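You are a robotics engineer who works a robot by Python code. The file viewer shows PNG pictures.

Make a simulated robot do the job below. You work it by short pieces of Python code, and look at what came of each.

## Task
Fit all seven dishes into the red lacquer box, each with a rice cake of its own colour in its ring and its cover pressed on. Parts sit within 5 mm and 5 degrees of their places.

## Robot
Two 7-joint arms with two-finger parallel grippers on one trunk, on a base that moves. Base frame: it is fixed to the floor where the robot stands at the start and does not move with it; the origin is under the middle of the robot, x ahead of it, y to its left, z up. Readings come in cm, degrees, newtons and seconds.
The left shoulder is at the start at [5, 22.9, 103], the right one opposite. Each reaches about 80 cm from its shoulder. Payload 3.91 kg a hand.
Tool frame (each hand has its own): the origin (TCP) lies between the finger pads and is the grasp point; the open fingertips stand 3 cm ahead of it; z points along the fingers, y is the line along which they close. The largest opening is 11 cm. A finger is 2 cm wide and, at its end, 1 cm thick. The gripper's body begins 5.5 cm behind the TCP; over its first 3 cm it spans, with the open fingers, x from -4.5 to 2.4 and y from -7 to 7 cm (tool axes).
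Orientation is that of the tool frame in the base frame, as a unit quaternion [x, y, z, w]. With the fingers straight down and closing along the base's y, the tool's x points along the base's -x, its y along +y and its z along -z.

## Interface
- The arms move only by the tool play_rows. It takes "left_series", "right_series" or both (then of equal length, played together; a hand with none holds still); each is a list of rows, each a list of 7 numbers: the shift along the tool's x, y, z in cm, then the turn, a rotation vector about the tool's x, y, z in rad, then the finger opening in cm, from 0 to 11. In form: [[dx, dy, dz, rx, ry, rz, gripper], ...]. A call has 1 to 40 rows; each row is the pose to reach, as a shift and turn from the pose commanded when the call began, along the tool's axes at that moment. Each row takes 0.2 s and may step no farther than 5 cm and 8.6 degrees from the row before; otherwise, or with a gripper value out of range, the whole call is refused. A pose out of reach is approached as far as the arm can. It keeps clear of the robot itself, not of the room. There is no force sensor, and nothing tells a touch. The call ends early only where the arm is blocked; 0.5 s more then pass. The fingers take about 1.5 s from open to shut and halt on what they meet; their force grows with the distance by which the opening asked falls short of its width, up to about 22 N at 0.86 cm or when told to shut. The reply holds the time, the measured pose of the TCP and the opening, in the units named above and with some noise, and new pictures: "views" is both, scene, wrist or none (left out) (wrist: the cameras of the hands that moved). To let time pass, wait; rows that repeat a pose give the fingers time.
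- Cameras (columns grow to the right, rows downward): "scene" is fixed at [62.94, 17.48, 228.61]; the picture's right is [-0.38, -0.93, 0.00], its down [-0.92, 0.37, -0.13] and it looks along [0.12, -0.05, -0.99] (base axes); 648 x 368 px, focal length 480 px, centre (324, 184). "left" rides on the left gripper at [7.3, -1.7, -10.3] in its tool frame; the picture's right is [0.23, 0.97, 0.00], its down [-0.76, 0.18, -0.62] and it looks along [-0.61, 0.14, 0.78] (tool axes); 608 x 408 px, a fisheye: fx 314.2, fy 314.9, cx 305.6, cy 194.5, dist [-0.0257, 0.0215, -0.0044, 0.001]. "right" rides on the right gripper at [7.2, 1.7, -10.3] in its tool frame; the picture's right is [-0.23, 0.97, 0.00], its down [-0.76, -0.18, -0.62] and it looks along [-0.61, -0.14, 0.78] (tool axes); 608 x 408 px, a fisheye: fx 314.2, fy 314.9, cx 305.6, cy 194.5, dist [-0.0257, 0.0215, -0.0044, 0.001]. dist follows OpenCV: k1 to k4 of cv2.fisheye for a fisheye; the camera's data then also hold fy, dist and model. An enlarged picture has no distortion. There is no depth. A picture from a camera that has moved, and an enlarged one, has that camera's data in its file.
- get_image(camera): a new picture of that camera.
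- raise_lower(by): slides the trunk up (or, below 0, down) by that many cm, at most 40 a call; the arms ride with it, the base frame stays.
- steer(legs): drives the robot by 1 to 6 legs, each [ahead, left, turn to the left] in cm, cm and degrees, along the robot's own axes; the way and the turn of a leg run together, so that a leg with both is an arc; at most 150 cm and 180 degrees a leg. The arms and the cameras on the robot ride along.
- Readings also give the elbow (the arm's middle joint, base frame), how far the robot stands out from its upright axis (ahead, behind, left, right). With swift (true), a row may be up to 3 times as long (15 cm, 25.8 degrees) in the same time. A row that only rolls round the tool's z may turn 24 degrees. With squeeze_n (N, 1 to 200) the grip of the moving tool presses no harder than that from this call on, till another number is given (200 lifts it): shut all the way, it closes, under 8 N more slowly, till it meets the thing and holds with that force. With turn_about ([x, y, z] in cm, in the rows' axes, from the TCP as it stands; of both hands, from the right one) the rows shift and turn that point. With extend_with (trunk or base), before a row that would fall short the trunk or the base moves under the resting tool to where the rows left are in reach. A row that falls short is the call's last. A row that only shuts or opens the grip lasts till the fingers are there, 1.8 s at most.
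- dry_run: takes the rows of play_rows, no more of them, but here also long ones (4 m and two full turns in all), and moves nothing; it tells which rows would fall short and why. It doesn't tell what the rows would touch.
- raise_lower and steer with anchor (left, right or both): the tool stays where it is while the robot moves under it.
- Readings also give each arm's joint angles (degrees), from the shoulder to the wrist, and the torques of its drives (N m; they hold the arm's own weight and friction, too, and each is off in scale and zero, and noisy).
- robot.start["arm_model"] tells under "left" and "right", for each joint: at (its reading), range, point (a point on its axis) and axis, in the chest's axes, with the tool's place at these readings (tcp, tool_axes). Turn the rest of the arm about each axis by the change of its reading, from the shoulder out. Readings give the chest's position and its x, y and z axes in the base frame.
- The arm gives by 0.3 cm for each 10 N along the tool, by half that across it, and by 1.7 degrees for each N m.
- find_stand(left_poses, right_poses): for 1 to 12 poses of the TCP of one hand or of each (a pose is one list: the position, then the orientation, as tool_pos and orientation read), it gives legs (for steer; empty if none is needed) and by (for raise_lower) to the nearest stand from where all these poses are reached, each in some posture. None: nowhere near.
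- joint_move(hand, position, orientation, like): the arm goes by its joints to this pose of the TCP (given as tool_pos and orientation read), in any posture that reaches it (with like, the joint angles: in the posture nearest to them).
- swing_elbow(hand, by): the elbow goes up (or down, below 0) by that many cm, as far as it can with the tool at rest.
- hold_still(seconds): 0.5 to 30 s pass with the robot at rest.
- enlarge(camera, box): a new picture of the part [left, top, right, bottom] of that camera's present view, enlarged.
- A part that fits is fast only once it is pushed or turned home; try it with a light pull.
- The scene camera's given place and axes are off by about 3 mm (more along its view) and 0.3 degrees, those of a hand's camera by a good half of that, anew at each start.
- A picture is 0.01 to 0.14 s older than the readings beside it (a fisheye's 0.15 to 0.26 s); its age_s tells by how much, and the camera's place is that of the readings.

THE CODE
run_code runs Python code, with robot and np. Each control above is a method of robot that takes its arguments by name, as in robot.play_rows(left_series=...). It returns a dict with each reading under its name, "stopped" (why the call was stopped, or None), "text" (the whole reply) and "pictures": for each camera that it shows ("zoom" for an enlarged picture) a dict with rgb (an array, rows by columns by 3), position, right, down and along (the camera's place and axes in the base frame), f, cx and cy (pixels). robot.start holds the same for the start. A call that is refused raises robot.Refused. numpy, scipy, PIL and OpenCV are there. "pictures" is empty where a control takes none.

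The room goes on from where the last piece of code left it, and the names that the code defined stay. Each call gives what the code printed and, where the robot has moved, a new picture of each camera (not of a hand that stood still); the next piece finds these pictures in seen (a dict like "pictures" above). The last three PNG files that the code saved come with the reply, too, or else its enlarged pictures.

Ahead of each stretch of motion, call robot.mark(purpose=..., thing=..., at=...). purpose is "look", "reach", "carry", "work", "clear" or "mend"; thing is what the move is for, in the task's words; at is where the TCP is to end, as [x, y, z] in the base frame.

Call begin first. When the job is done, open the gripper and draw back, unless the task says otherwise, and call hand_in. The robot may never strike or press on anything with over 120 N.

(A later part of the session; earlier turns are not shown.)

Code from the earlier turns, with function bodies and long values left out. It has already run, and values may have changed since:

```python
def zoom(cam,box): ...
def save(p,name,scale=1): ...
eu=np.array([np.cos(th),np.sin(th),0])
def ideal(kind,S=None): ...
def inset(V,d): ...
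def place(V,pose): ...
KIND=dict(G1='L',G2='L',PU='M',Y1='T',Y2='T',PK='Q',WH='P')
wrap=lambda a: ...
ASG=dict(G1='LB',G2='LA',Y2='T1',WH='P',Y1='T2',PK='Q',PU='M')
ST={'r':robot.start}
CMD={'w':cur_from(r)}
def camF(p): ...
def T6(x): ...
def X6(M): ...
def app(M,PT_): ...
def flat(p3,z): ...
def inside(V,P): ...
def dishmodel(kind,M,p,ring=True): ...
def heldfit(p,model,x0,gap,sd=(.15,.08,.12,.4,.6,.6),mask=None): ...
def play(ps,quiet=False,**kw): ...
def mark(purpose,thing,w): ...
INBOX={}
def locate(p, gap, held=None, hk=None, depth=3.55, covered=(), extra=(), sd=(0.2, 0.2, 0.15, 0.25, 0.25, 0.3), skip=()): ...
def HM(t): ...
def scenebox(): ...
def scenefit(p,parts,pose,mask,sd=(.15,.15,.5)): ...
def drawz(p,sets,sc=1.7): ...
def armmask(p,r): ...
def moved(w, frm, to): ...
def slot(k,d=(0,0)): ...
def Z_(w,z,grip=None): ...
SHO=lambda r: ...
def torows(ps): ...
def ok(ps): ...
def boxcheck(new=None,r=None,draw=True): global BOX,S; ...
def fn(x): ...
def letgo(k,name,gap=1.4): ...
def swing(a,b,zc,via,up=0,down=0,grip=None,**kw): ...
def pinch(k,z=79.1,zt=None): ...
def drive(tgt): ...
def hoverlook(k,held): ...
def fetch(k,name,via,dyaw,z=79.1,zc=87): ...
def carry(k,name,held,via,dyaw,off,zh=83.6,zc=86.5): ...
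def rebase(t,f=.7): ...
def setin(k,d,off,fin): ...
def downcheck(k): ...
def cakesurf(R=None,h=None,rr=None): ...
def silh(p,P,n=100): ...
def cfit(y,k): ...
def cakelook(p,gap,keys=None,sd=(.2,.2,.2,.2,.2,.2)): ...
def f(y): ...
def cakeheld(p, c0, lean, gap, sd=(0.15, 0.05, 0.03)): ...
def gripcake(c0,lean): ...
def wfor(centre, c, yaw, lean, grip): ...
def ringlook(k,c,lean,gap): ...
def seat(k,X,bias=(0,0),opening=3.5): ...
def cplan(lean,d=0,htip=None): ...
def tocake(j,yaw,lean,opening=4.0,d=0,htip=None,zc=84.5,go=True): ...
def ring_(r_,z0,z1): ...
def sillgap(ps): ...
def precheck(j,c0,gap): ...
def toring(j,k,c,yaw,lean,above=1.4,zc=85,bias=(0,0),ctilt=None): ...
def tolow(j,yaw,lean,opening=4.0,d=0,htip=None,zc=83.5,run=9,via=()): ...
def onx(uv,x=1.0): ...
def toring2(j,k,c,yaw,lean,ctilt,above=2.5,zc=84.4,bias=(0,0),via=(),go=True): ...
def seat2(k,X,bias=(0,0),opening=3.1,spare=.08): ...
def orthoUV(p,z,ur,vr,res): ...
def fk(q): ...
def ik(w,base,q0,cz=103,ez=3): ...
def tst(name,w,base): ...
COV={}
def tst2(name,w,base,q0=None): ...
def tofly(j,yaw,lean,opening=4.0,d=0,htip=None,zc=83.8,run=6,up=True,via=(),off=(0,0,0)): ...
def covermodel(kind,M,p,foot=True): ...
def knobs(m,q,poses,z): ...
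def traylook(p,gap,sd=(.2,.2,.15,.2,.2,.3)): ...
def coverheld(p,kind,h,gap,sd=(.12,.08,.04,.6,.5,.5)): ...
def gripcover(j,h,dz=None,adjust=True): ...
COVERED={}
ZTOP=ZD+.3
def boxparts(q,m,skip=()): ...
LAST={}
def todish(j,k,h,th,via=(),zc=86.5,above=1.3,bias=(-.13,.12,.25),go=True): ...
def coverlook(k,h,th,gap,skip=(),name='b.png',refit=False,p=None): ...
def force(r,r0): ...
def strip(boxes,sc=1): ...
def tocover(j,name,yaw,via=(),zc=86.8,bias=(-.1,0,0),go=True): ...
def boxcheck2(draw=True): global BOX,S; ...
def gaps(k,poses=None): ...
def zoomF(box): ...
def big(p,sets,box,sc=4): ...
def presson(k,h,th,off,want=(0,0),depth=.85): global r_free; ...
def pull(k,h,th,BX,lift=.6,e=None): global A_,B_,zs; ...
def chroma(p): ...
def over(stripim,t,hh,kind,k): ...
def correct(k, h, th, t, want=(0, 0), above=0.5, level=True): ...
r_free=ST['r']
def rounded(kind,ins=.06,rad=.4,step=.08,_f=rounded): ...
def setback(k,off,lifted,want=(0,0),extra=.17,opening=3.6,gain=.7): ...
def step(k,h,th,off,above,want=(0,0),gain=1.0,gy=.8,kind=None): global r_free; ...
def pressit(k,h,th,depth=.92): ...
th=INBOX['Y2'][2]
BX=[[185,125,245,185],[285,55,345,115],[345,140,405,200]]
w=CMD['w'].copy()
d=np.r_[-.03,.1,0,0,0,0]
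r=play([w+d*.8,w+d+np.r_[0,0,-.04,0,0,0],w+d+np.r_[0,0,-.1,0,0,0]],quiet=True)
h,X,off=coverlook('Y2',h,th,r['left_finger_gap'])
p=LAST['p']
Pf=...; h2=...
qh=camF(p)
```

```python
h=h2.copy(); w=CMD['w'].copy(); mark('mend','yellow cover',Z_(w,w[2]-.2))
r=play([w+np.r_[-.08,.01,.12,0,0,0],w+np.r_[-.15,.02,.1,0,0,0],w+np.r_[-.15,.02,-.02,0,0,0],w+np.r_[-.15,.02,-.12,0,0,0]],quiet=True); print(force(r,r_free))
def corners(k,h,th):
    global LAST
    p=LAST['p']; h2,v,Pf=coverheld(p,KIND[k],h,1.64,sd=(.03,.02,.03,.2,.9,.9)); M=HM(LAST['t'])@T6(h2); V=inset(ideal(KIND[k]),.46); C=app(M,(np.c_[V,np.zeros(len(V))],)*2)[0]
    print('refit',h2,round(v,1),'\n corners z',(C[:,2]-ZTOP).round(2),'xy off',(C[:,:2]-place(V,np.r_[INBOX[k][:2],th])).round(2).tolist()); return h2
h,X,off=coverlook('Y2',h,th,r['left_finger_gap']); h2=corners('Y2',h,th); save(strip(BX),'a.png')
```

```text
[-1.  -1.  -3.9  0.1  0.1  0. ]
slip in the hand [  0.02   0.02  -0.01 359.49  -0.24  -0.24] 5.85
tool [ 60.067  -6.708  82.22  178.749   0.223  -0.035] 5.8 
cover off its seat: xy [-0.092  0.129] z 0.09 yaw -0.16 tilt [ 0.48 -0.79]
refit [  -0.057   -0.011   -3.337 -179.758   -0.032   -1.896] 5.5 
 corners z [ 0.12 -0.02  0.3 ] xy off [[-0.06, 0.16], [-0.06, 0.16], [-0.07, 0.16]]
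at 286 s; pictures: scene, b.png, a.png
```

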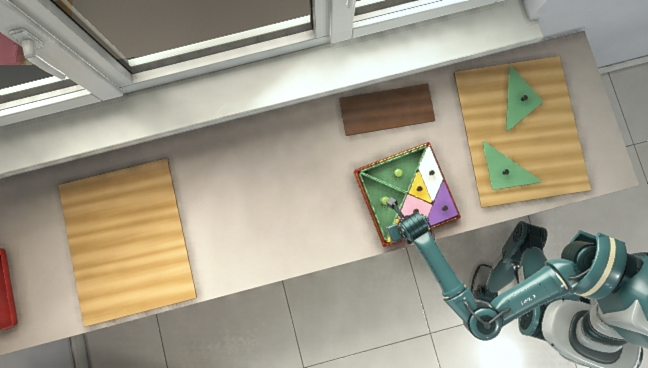

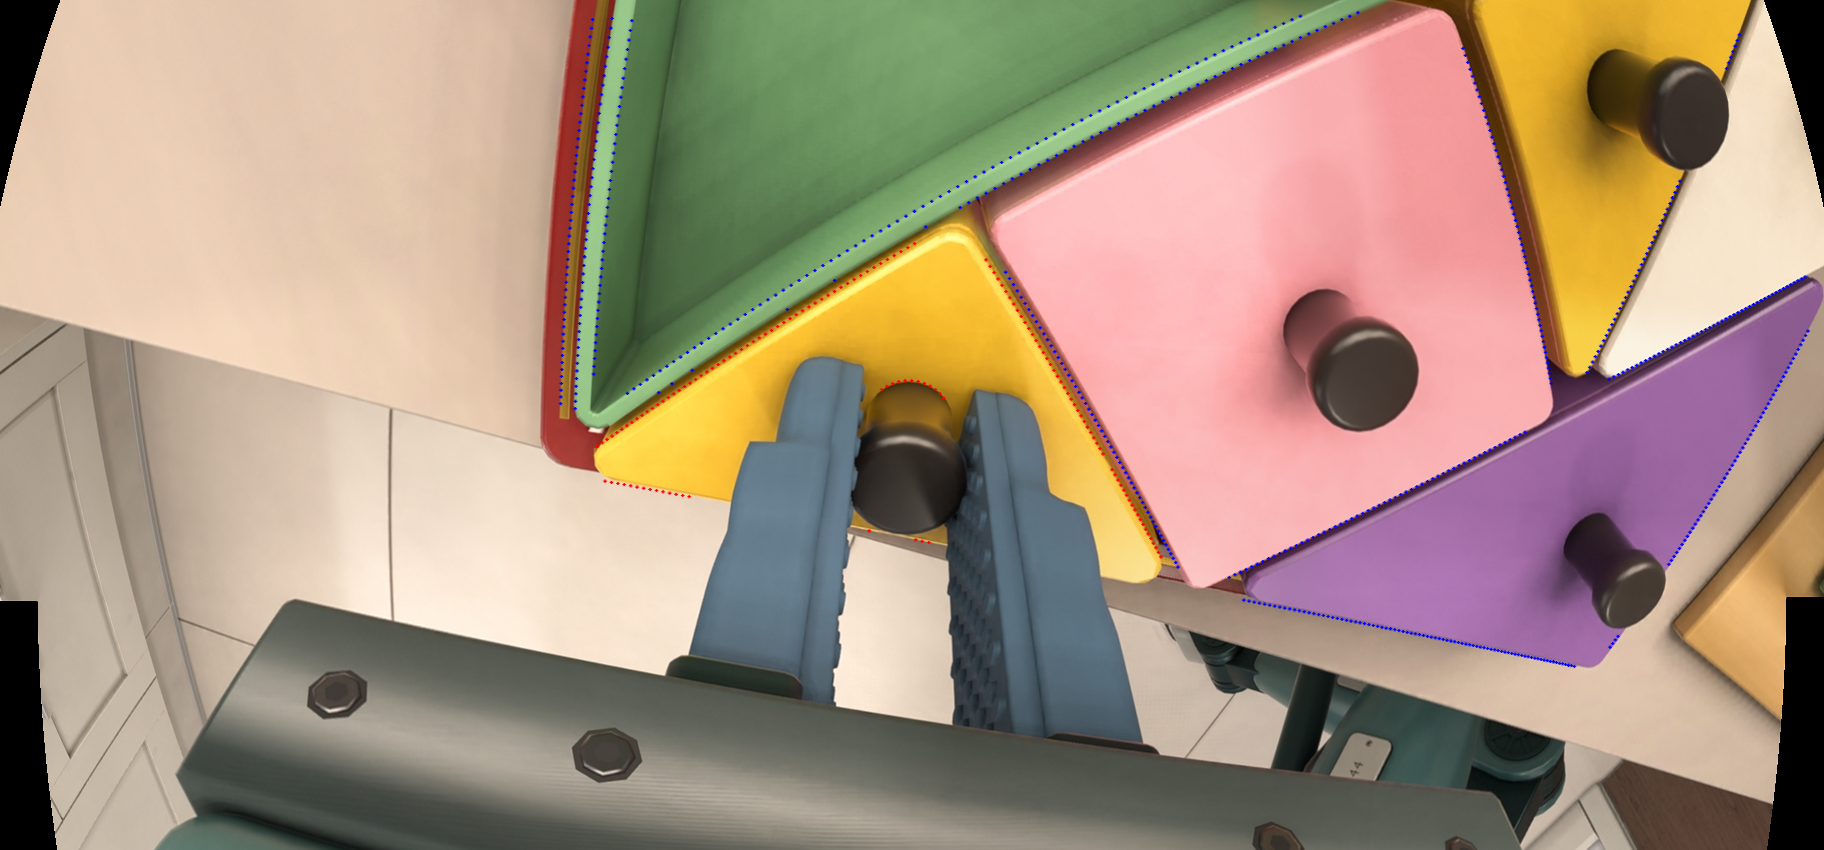

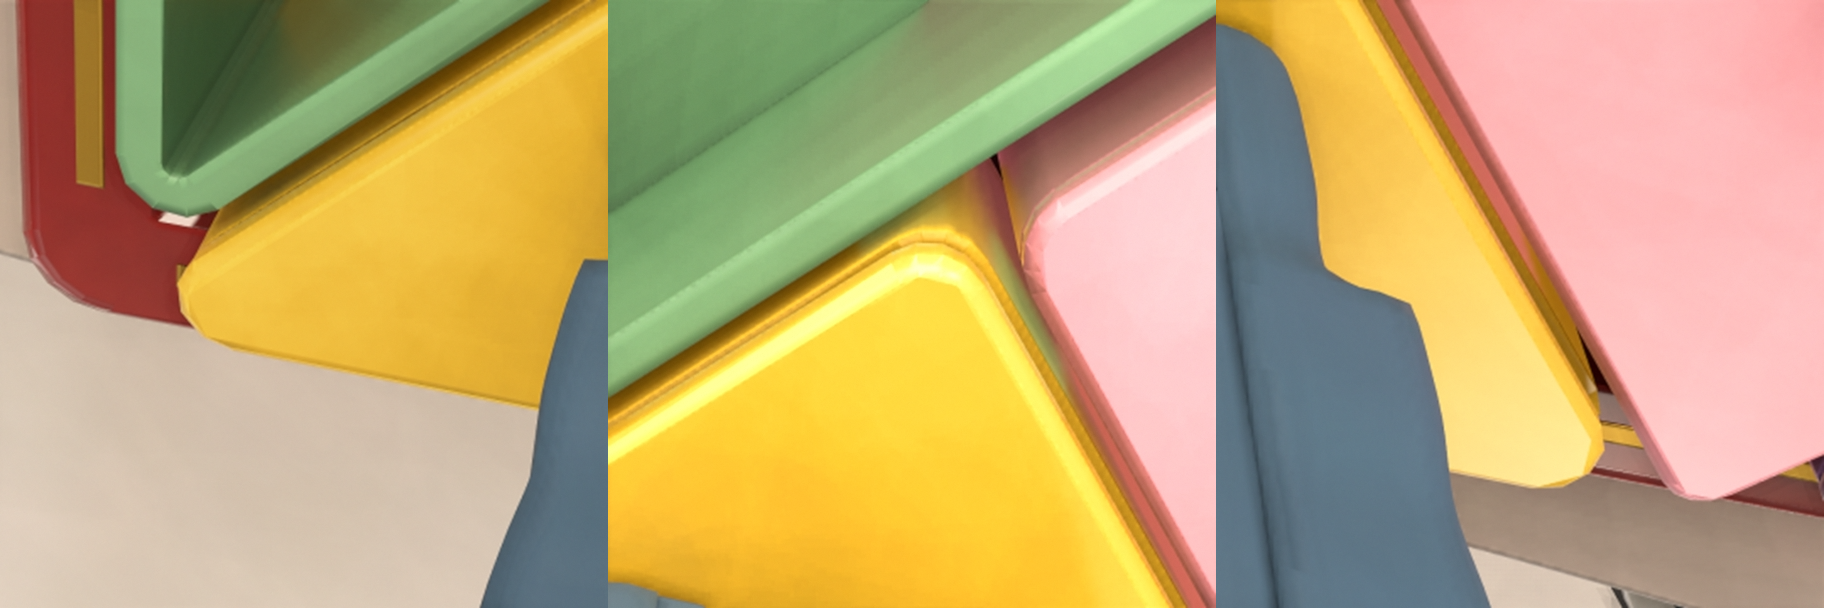

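```python
h,X,off=pressit('Y2',h,th,depth=.95); zp=LAST['t'][2]; h2=corners('Y2',h,th); save(strip(BX),'a.png')
```

```text
pressed: force [ -2.6  -3.2 -23.3  -0.1   0.1   0. ]
slip in the hand [ 0.05 -0.01 -0.    0.52 -0.03 -0.07] 5.91
tool [ 60.088  -6.813  82.052 178.738  -0.214  -0.176] 5.93 
cover off its seat: xy [-0.045  0.032] z -0.08 yaw -0.17 tilt [ 0.04 -0.65]
sank by 0.17
refit [  0.082   0.034  -3.455 179.841   1.479  -0.671] 5.7 
 corners z [-0.22 -0.15 -0.07] xy off [[-0.16, -0.0], [-0.12, 0.04], [-0.19, 0.04]]
at 287 s; pictures: scene, c.png, a.png
```

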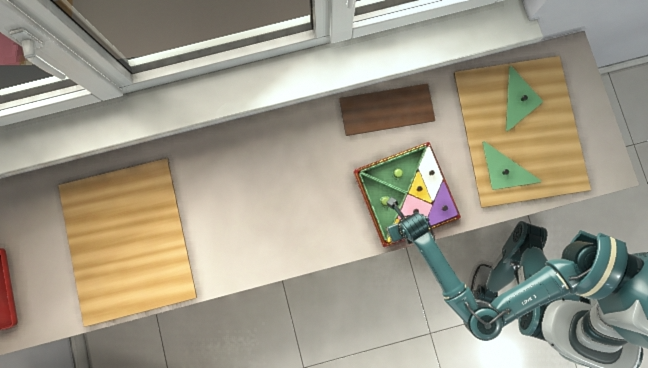

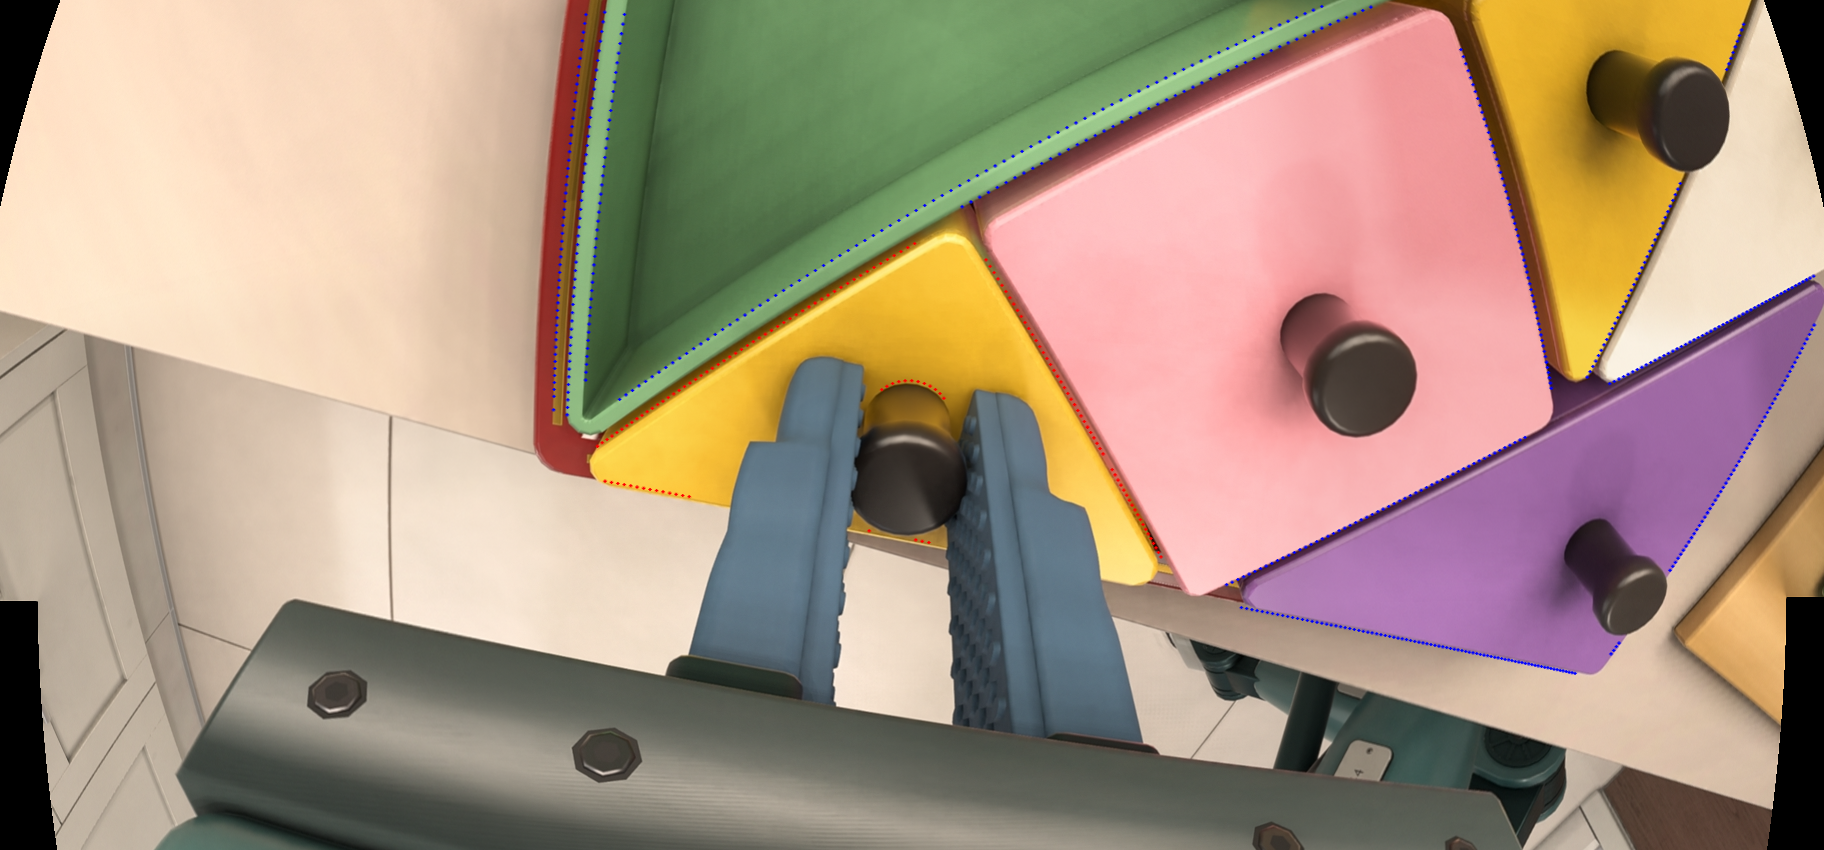

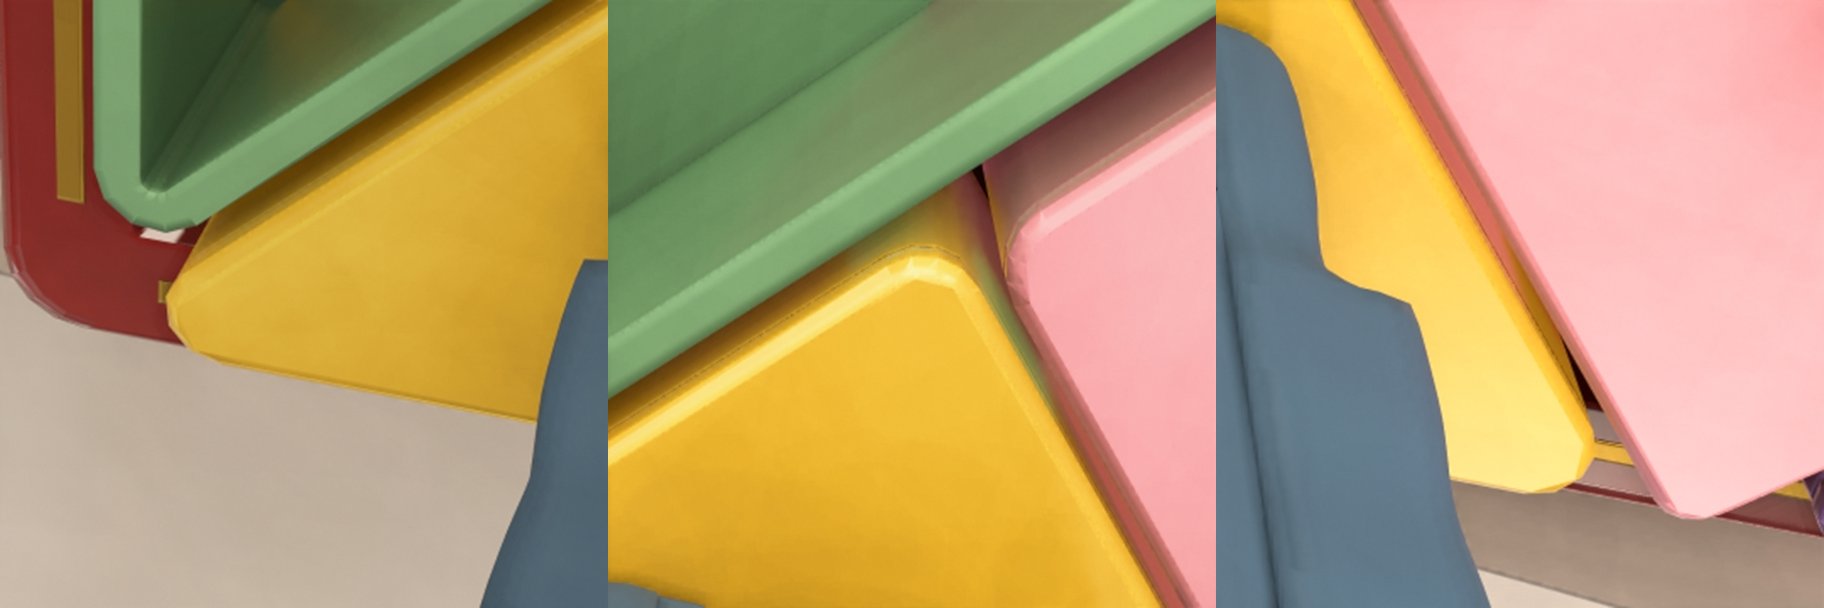

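```python
h,X,off=pull('Y2',h,th,BX,lift=.65,e=-.45); lifted=LAST['t'][2]-zp
print(h,X,off,lifted)
```

```text
force [ 1.2  0.4  2.1 -0.3  0.3  0. ]
slip in the hand [ 0.05 -0.01  0.02  0.25 -0.05  0.14] 5.99
tool [ 60.092  -6.799  82.59  178.836   0.137   0.132] 5.81 
cover off its seat: xy [-0.063  0.027] z 0.46 yaw -0.07 tilt [ 0.39 -0.96]
lifted by 0.54
[  -0.028    0.022   -3.383 -179.875    0.257   -0.823] [60.111 -6.829 79.208 -1.04   0.394 -0.955] [-0.063  0.027  0.458 -0.074  0.394 -0.955] 0.5381911627157194
at 288 s; pictures: scene, left, a.png, b.png
```

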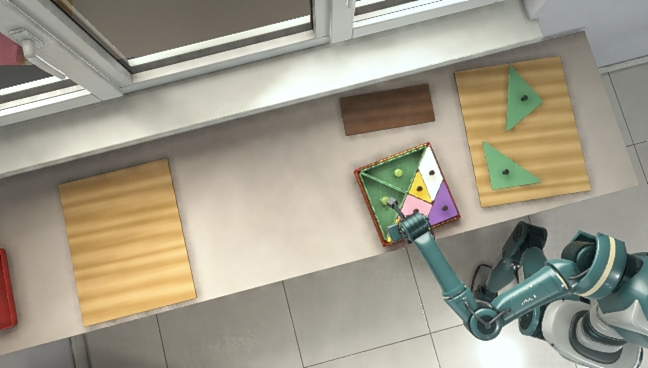

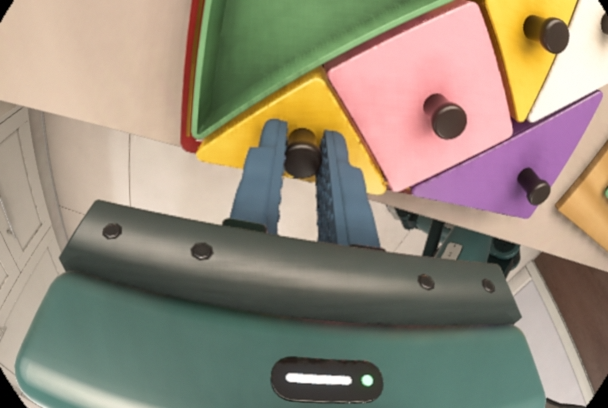

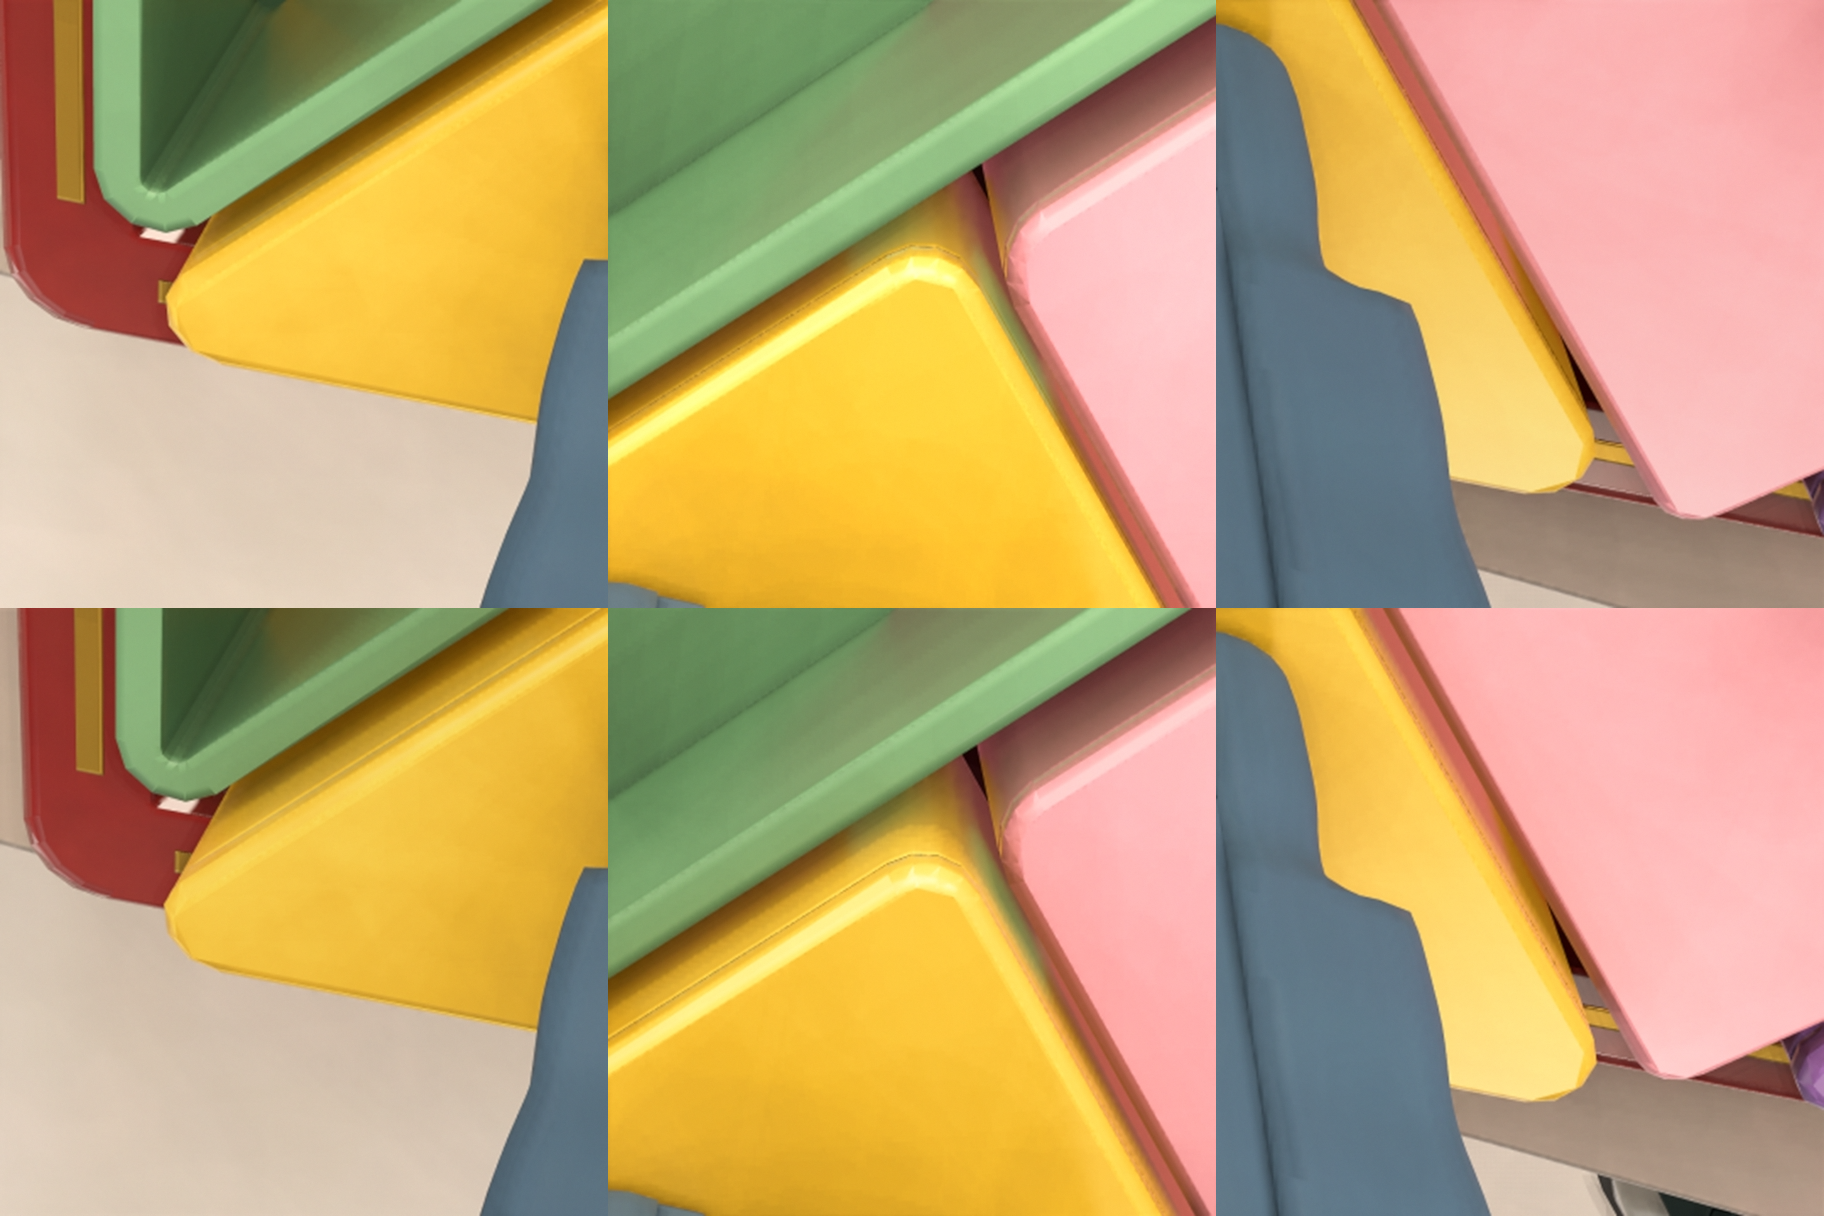

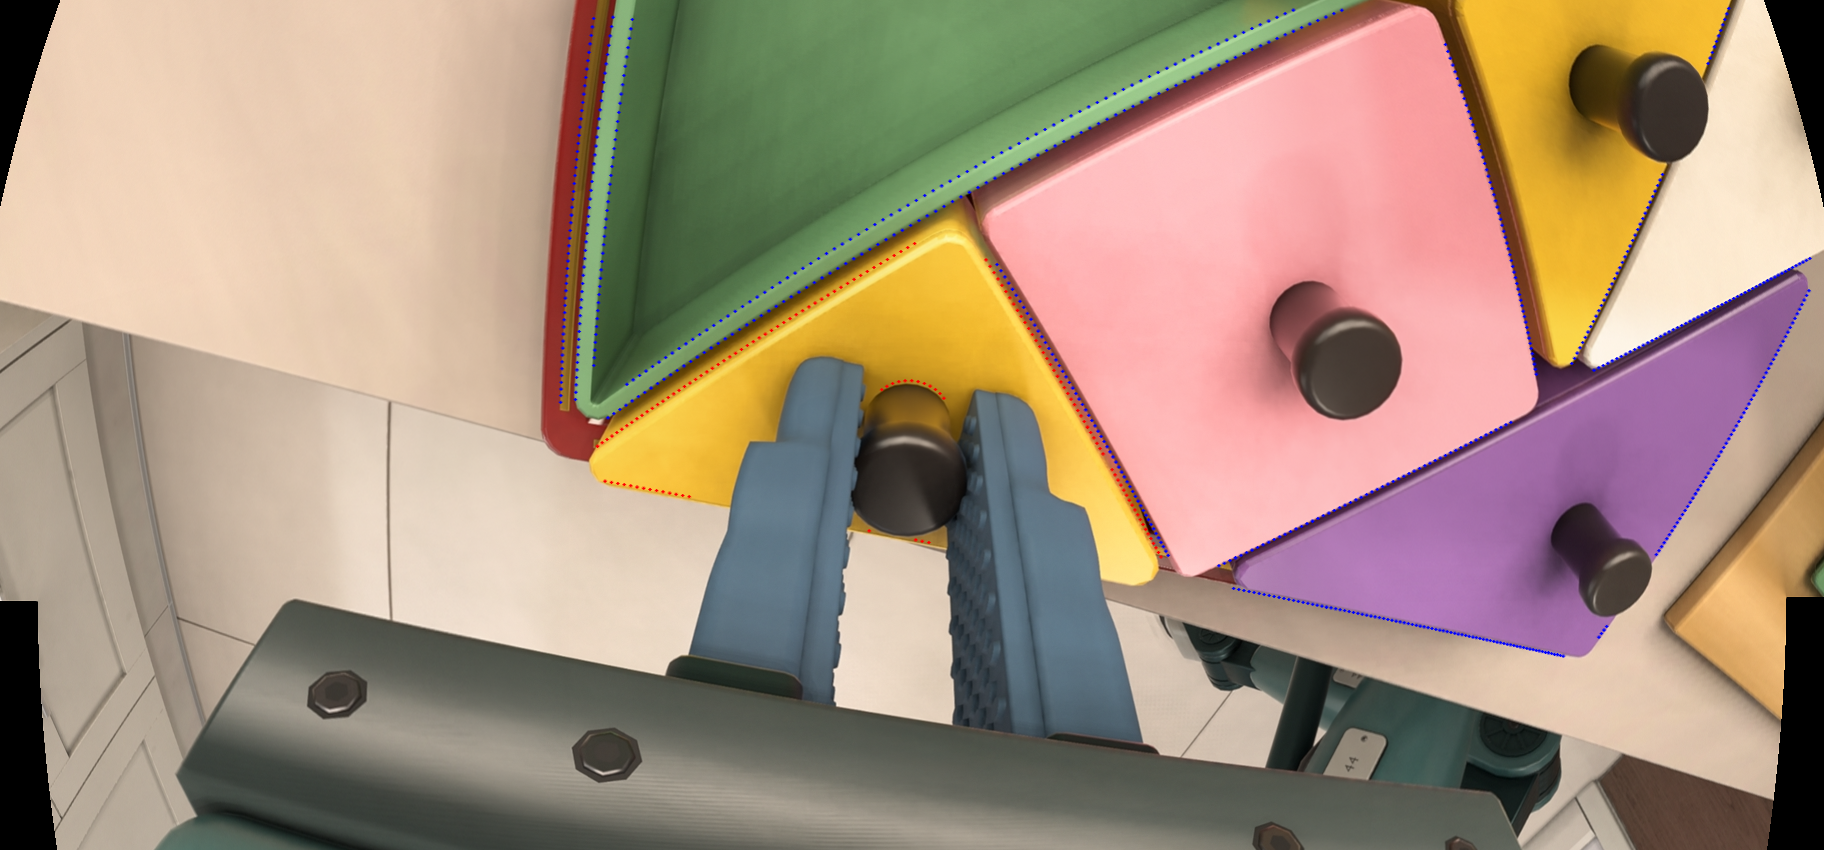

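```python
setback('Y2',off,lifted+.1,want=(-.1,.02),extra=.18)
print(CMD, COV, COVERED.keys())
```

```text
force [-1.3 -1.6 -1.7 -0.   0.1  0. ] let go at [60.02 -6.76 82.  ] seat z 81.98 gap 3.55
{'w': array([ 59.635,  -6.733,  82.263, 179.258,   0.   ,   3.6  ])} {'Gf': array([  83.965,  -61.282, -118.16 ]), 'Gn': array([ 64.08 , -45.329, 121.826])} dict_keys(['PK', 'PU', 'WH', 'Y1', 'Y2'])
at 289 s; pictures: scene, left
```

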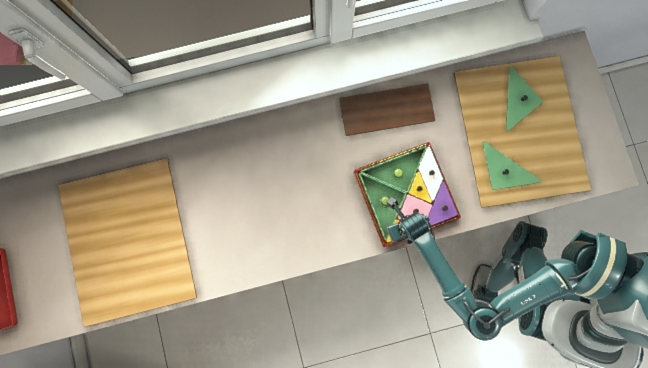

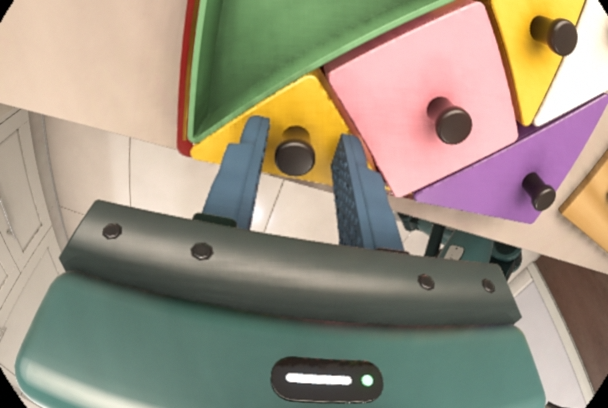

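```python
import inspect
print(INBOX, KIND, ASG)
print(ideal(KIND['G2']))
for k in ['G1','G2']: print(k,place(ideal(KIND[k]),INBOX[k]).round(1).tolist())
for j in COV: print(j,place(ideal(KIND['G2']),COV[j]).round(1).tolist())
print(ST['r']['left_joint angles'], ST['r']['text'])
```

```text
{'G2': array([ 69.811,  -6.136, 268.553]), 'Y2': array([60.173, -6.857, -0.966]), 'G1': array([ 76.633, -13.368, 178.878]), 'WH': array([ 72.587, -22.41 ,  88.355]), 'Y1': array([ 69.411, -16.813,  88.829]), 'PK': array([ 63.333, -13.03 ,  44.105]), 'PU': array([ 60.858, -21.648, 224.244])} {'G1': 'L', 'G2': 'L', 'PU': 'M', 'Y1': 'T', 'Y2': 'T', 'PK': 'Q', 'WH': 'P'} {'G1': 'LB', 'G2': 'LA', 'Y2': 'T1', 'WH': 'P', 'Y1': 'T2', 'PK': 'Q', 'PU': 'M'}
[[  7.029   0.   ]
 [ -4.971  12.   ]
 [ -4.971 -12.   ]]
G1 [[69.6, -13.2], [81.4, -25.5], [81.8, -1.5]]
G2 [[69.6, -13.2], [81.9, -1.5], [57.9, -0.9]]
Gf [[80.6, -67.5], [96.9, -62.6], [75.7, -51.2]]
Gn [[60.4, -39.4], [56.5, -55.9], [76.9, -43.2]]
[97.0, 146.1, -90.6, 93.3, -95.5, 93.3, -10.3] time: 289.4
left_tool_pos: [60.02, -6.76, 82.0]
left_orientation: [1.0, -0.01, 0.003, 0.001]
left_finger_gap: 3.55
left_joint angles: [97.0, 146.1, -90.6, 93.3, -95.5, 93.3, -10.3]
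left_joint torques: [-6.87, -0.41, 6.32, -0.35, -0.25, 0.1, 0.08]
left_elbow: [30.55, -13.53, 99.38]
right_tool_pos: [19.06, -105.09, 100.01]
right_orientation: [0.372, 0.928, 0.0, 0.0]
right_finger_gap: 10.99
right_joint angles: [-10.3, 124.1, 25.6, 115.1, 125.6, -86.5, 34.8]
right_joint torques: [6.55, 7.53, 3.01, -3.58, 0.15, 0.1, 0.02]
right_elbow: [-10.46, -98.87, 119.97]
left joints allow a turn about the tool's z of: [160.0, -190.0]
trunk travel left (down, up): [-24.2, 26.1]
robot x, y, heading: [16.04, -57.36, -43.7]
stands out: [40.3, 29.5, 75.8, 55.6]
chest position: [15.67, -57.12, 102.28]
chest axes: [[0.7226, -0.6912, -0.0001], [0.6912, 0.7226, 0.0002], [-0.0001, -0.0002, 1.0]]
at 289 s; pictures: none, as the robot has not moved
```

```python
tocover('Gf','green',123,via=[(66,-21),(78,-47)],zc=86.5,bias=(-.12,.08,.12),go=False)
print(eu, COV['Gf'][:2]@eu[:2])
```

```text
to [ 83.85 -61.2   78.94 123.     0.     3.8 ] 22 rows; sill 3.5
[[ 59.6  -6.7  84.5 179.3   0.    3.6]
 [ 60.2  -8.   86.5 177.9   0.    3.6]
 [ 61.7 -11.4  86.5 174.4   0.    3.7]
 [ 63.4 -15.1  86.5 170.6   0.    3.7]
 [ 65.  -18.8  86.5 166.8   0.    3.8]
 [ 81.6 -55.8  86.5 128.6   0.    3.8]
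 [ 82.9 -59.   86.  125.2   0.    3.8]
 [ 83.7 -60.8  84.  123.4   0.    3.8]
 [ 83.8 -61.2  81.8 123.    0.    3.8]
 [ 83.8 -61.2  80.2 123.    0.    3.8]
 [ 83.8 -61.2  79.2 123.    0.    3.8]]
[ 0.992 -0.129  0.   ] 91.18504052562565
at 289 s; pictures: scene
```

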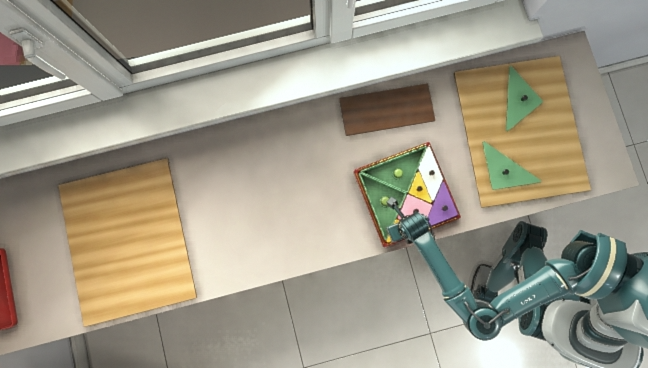

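```python
h=tocover('Gf','green',123,via=[(66,-21),(78,-47)],zc=86.5,bias=(-.12,.08,.12))
boxcheck2(); print(gaps('G2'),gaps('G1'))
```

```text
to [ 83.85 -61.2   78.94 123.     0.     3.8 ] 22 rows; sill 3.5
[[ 59.6  -6.7  84.5 179.3   0.    3.6]
 [ 60.2  -8.   86.5 177.9   0.    3.6]
 [ 61.7 -11.4  86.5 174.4   0.    3.7]
 [ 63.4 -15.1  86.5 170.6   0.    3.7]
 [ 65.  -18.8  86.5 166.8   0.    3.8]
 [ 81.6 -55.8  86.5 128.6   0.    3.8]
 [ 82.9 -59.   86.  125.2   0.    3.8]
 [ 83.7 -60.8  84.  123.4   0.    3.8]
 [ 83.8 -61.2  81.8 123.    0.    3.8]
 [ 83.8 -61.2  80.2 123.    0.    3.8]
 [ 83.8 -61.2  79.2 123.    0.    3.8]]
t 294.1 stopped None tcp [ 84.05 -61.27  79.03] yaw/lean/roll [122.87  -0.1   -0.05] gap 3.7 
 q [83.8, 59.3, -88.3, 71.3, -91.8, 85.3, -1.3] elbow [65.51, -37.35, 100.94] base [16.05, -57.35, -43.7] uv [ 23.33 -54.79] chest z 102.46
 cmd [ 83.85 -61.2   78.94 123.     0.     3.8 ] err [ 0.2  -0.07  0.09]
tool [ 83.974 -61.444  79.199 122.994  -0.124  -0.225] 5.13 cover in hand frame [  0.148  -0.067  -3.679 118.846  -0.137  -0.217]
box [ 69.6   -13.219  -1.253] 4.7 0.88
G2 [ 69.859  -6.102 268.735] moved [0.05 0.03 0.18] off slot [ 0.1   0.09 -0.01] 5.9 1.0
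Y2 [60.079 -6.489 -1.24 ] moved [-0.09  0.37 -0.27] off slot [-0.15  0.52  0.01] 7.2 1.0
G1 [ 76.631 -13.372 178.906] moved [-0.   -0.    0.03] off slot [0.   0.   0.16] 6.3 1.0
WH [ 72.588 -22.41   88.358] moved [ 0. -0.  0.] off slot [ 0.19 -0.12 -0.39] 7.8 1.0
Y1 [ 69.41  -16.814  88.842] moved [-0.   -0.    0.01] off slot [-0.11 -0.08  0.09] 7.4 1.0
PK [ 63.347 -12.98   43.895] moved [ 0.01  0.05 -0.21] off slot [-0.26  0.1   0.15] 7.8 1.0
PU [ 60.858 -21.648 224.252] moved [ 0.   -0.    0.01] off slot [-0.07 -0.13  0.5 ] 6.7 1.0
{'Y2': (-0.0, -0.0), 'G1': (0.08, 0.1), 'PK': (0.36, 0.37)} {'G2': (0.08, 0.1), 'WH': (0.09, 0.13), 'Y1': (0.25, 0.26)}
at 294 s; pictures: scene, left, b.png, a.png
```

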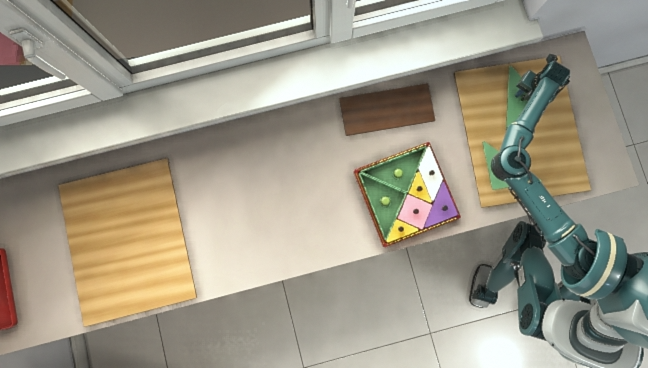

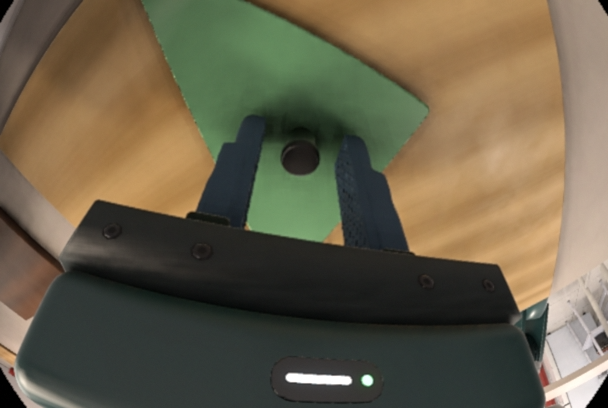

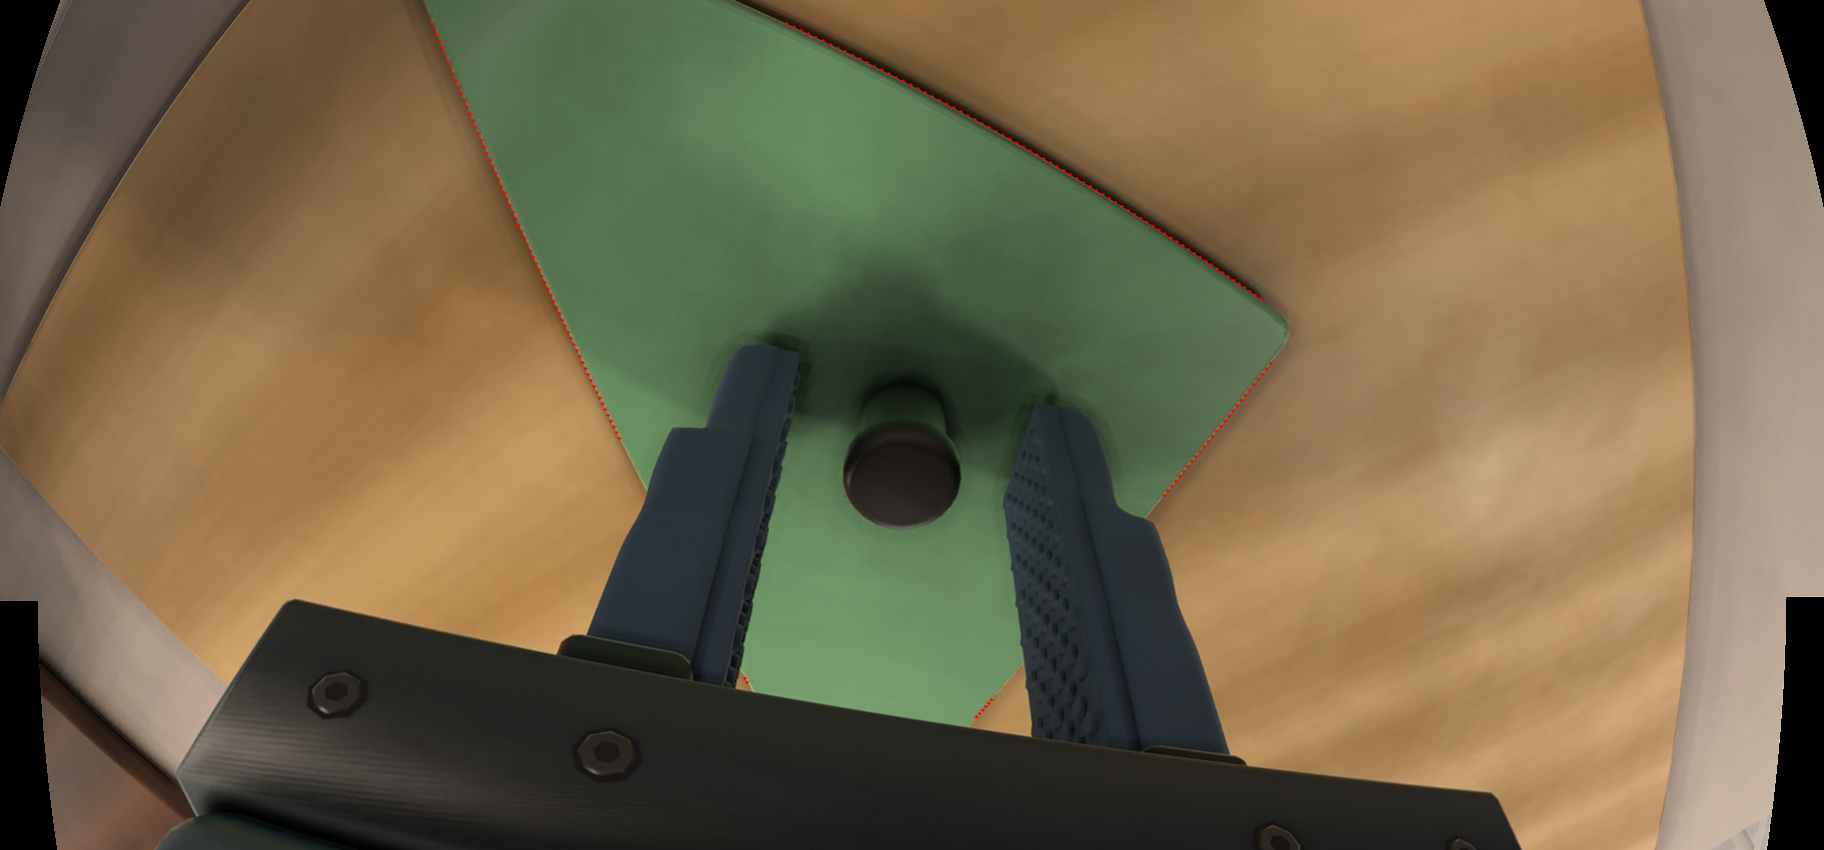

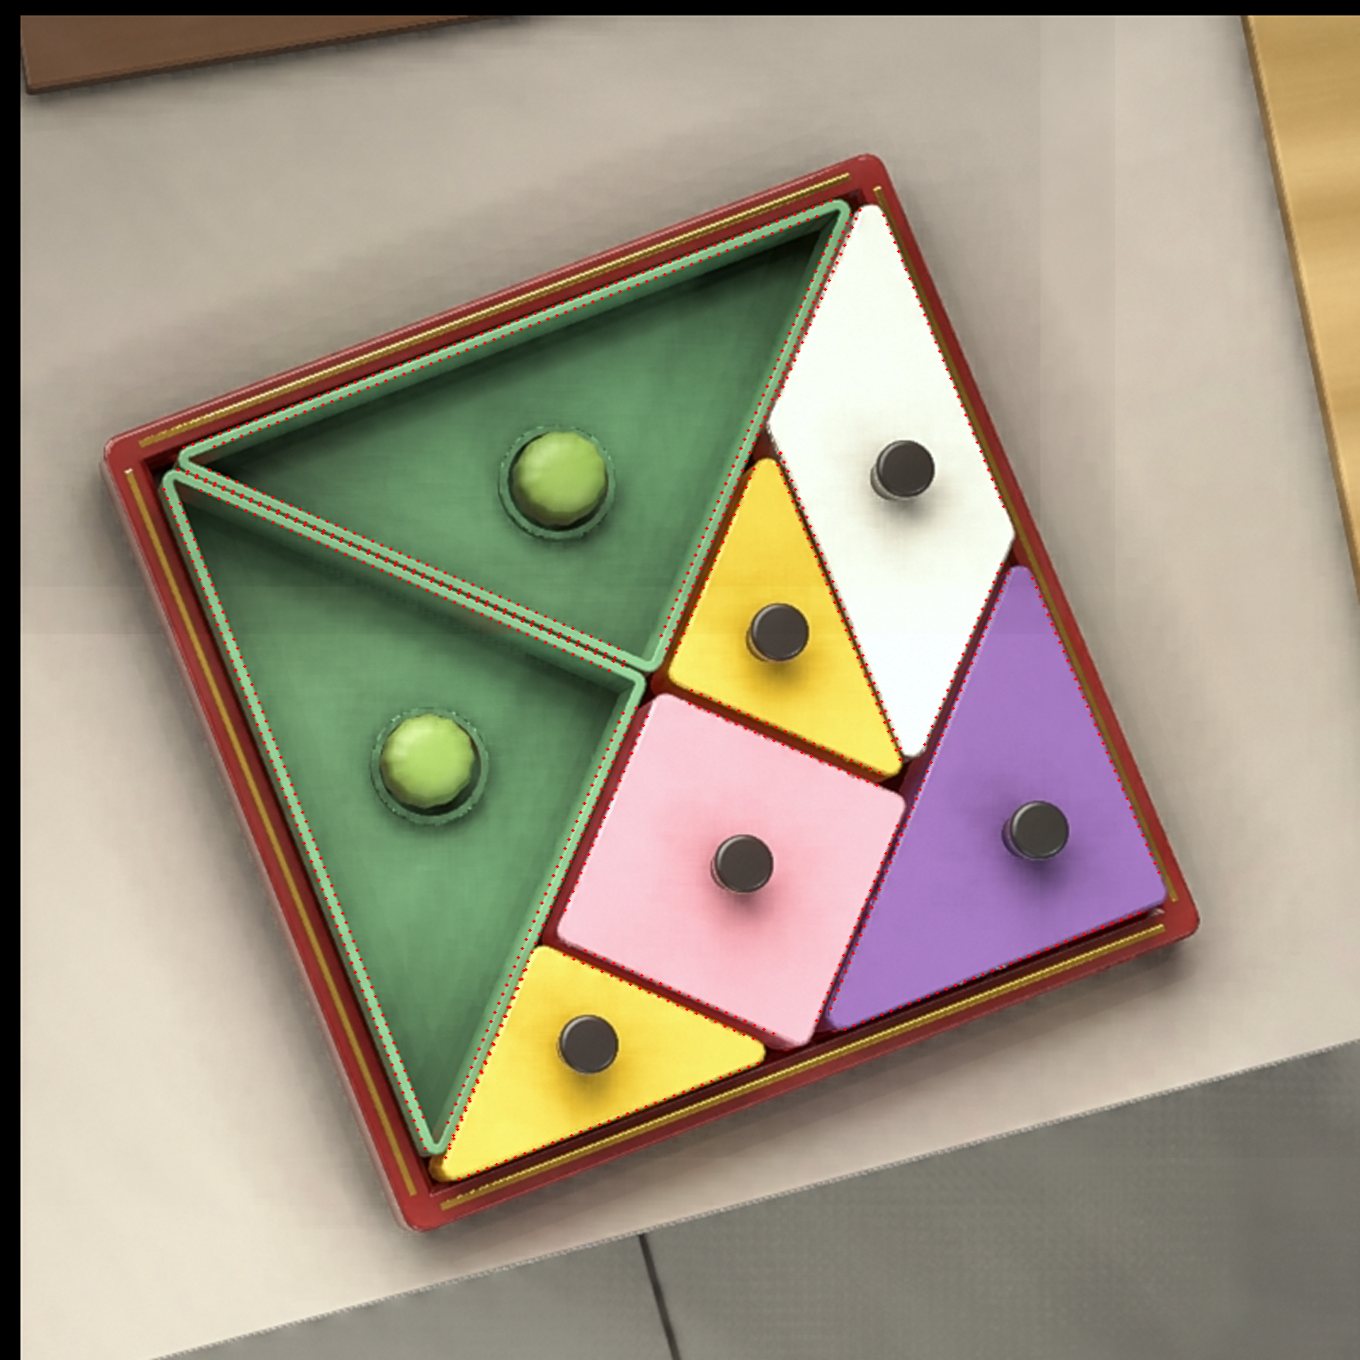

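```python
h,pg=gripcover('Gf',h,adjust=False)
def coverclear(ps,h,k):
    g=99
    V=inset(ideal(KIND[k]),.06)
    for w in ps:
        X=X6(HM(np.r_[w[:3]+[0,0,0],w[3],w[4],0])@T6(h)); W=place(V,np.r_[X[:2],X[3]]); E=np.roll(W,-1,0)-W; E/=np.linalg.norm(E,axis=1)[:,None]; N=np.c_[E[:,1],-E[:,0]]
        for j in COVERED:
            d=((INBOX[j][:2]-W)*N).sum(1).max()-.95; dz=X[2]-1.0-(ZTOP+2.1); g=min(g,max(d,dz))
    return round(g,2)
th=INBOX['G1'][2]
w=CMD['w'].copy(); yaw=w[3]+wrap(th-h[3]-w[3]); hov=wfor(np.r_[INBOX['G1'][:2],ZTOP+.9]+(-.22,.05,.25),h[:3],yaw+.3,0,0)
ps=swing(w,hov,87,[(81,-24)],up=2.0,down=.3,v=4.2,acc=1.1,vend=.3,dec=.6); print(hov,coverclear(ps,h,'G1'),sillgap(ps)); print(ps.round(1))
```

```text
t 294.9 stopped None tcp [ 84.02 -61.32  79.03] yaw/lean/roll [122.87  -0.26  -0.01] gap 1.69 
 q [83.8, 59.3, -88.3, 71.4, -91.8, 85.3, -1.3] elbow [65.51, -37.35, 100.94] base [16.05, -57.35, -43.7] uv [ 23.33 -54.79] chest z 102.46
 cmd [ 83.85 -61.2   78.94 123.     0.     0.  ] err [ 0.17 -0.12  0.09]
expected [  0.15   0.    -3.68 118.85  -0.14  -0.22] held [  0.123  -0.027  -3.596 118.78   -0.145  -0.114] 4.97
[ 76.328 -13.415  83.496  60.426   0.      0.   ] 1.33 3.5
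[[ 83.8 -61.2  79.6 123.    0.    0. ]
 [ 83.8 -61.2  81.3 123.    0.    0. ]
 [ 83.8 -60.6  84.1 122.3   0.    0. ]
 [ 83.6 -57.8  86.6 118.7   0.    0. ]
 [ 83.3 -53.7  87.  113.4   0.    0. ]
 [ 83.  -49.6  87.  108.1   0.    0. ]
 [ 82.6 -45.5  87.  102.8   0.    0. ]
 [ 82.3 -41.3  87.   97.5   0.    0. ]
 [ 82.  -37.2  87.   92.2   0.    0. ]
 [ 81.5 -33.1  87.   86.9   0.    0. ]
 [ 81.  -29.   87.   81.5   0.    0. ]
 [ 80.4 -24.9  87.   76.1   0.    0. ]
 [ 79.5 -21.1  87.   71.2   0.    0. ]
 [ 78.4 -18.1  87.   66.9   0.    0. ]
 [ 77.3 -15.6  86.9  63.5   0.    0. ]
 [ 76.6 -14.   86.   61.2   0.    0. ]
 [ 76.4 -13.5  84.7  60.5   0.    0. ]
 [ 76.3 -13.4  83.8  60.4   0.    0. ]
 [ 76.3 -13.4  83.5  60.4   0.    0. ]]
at 295 s; pictures: scene, left, c.png
```

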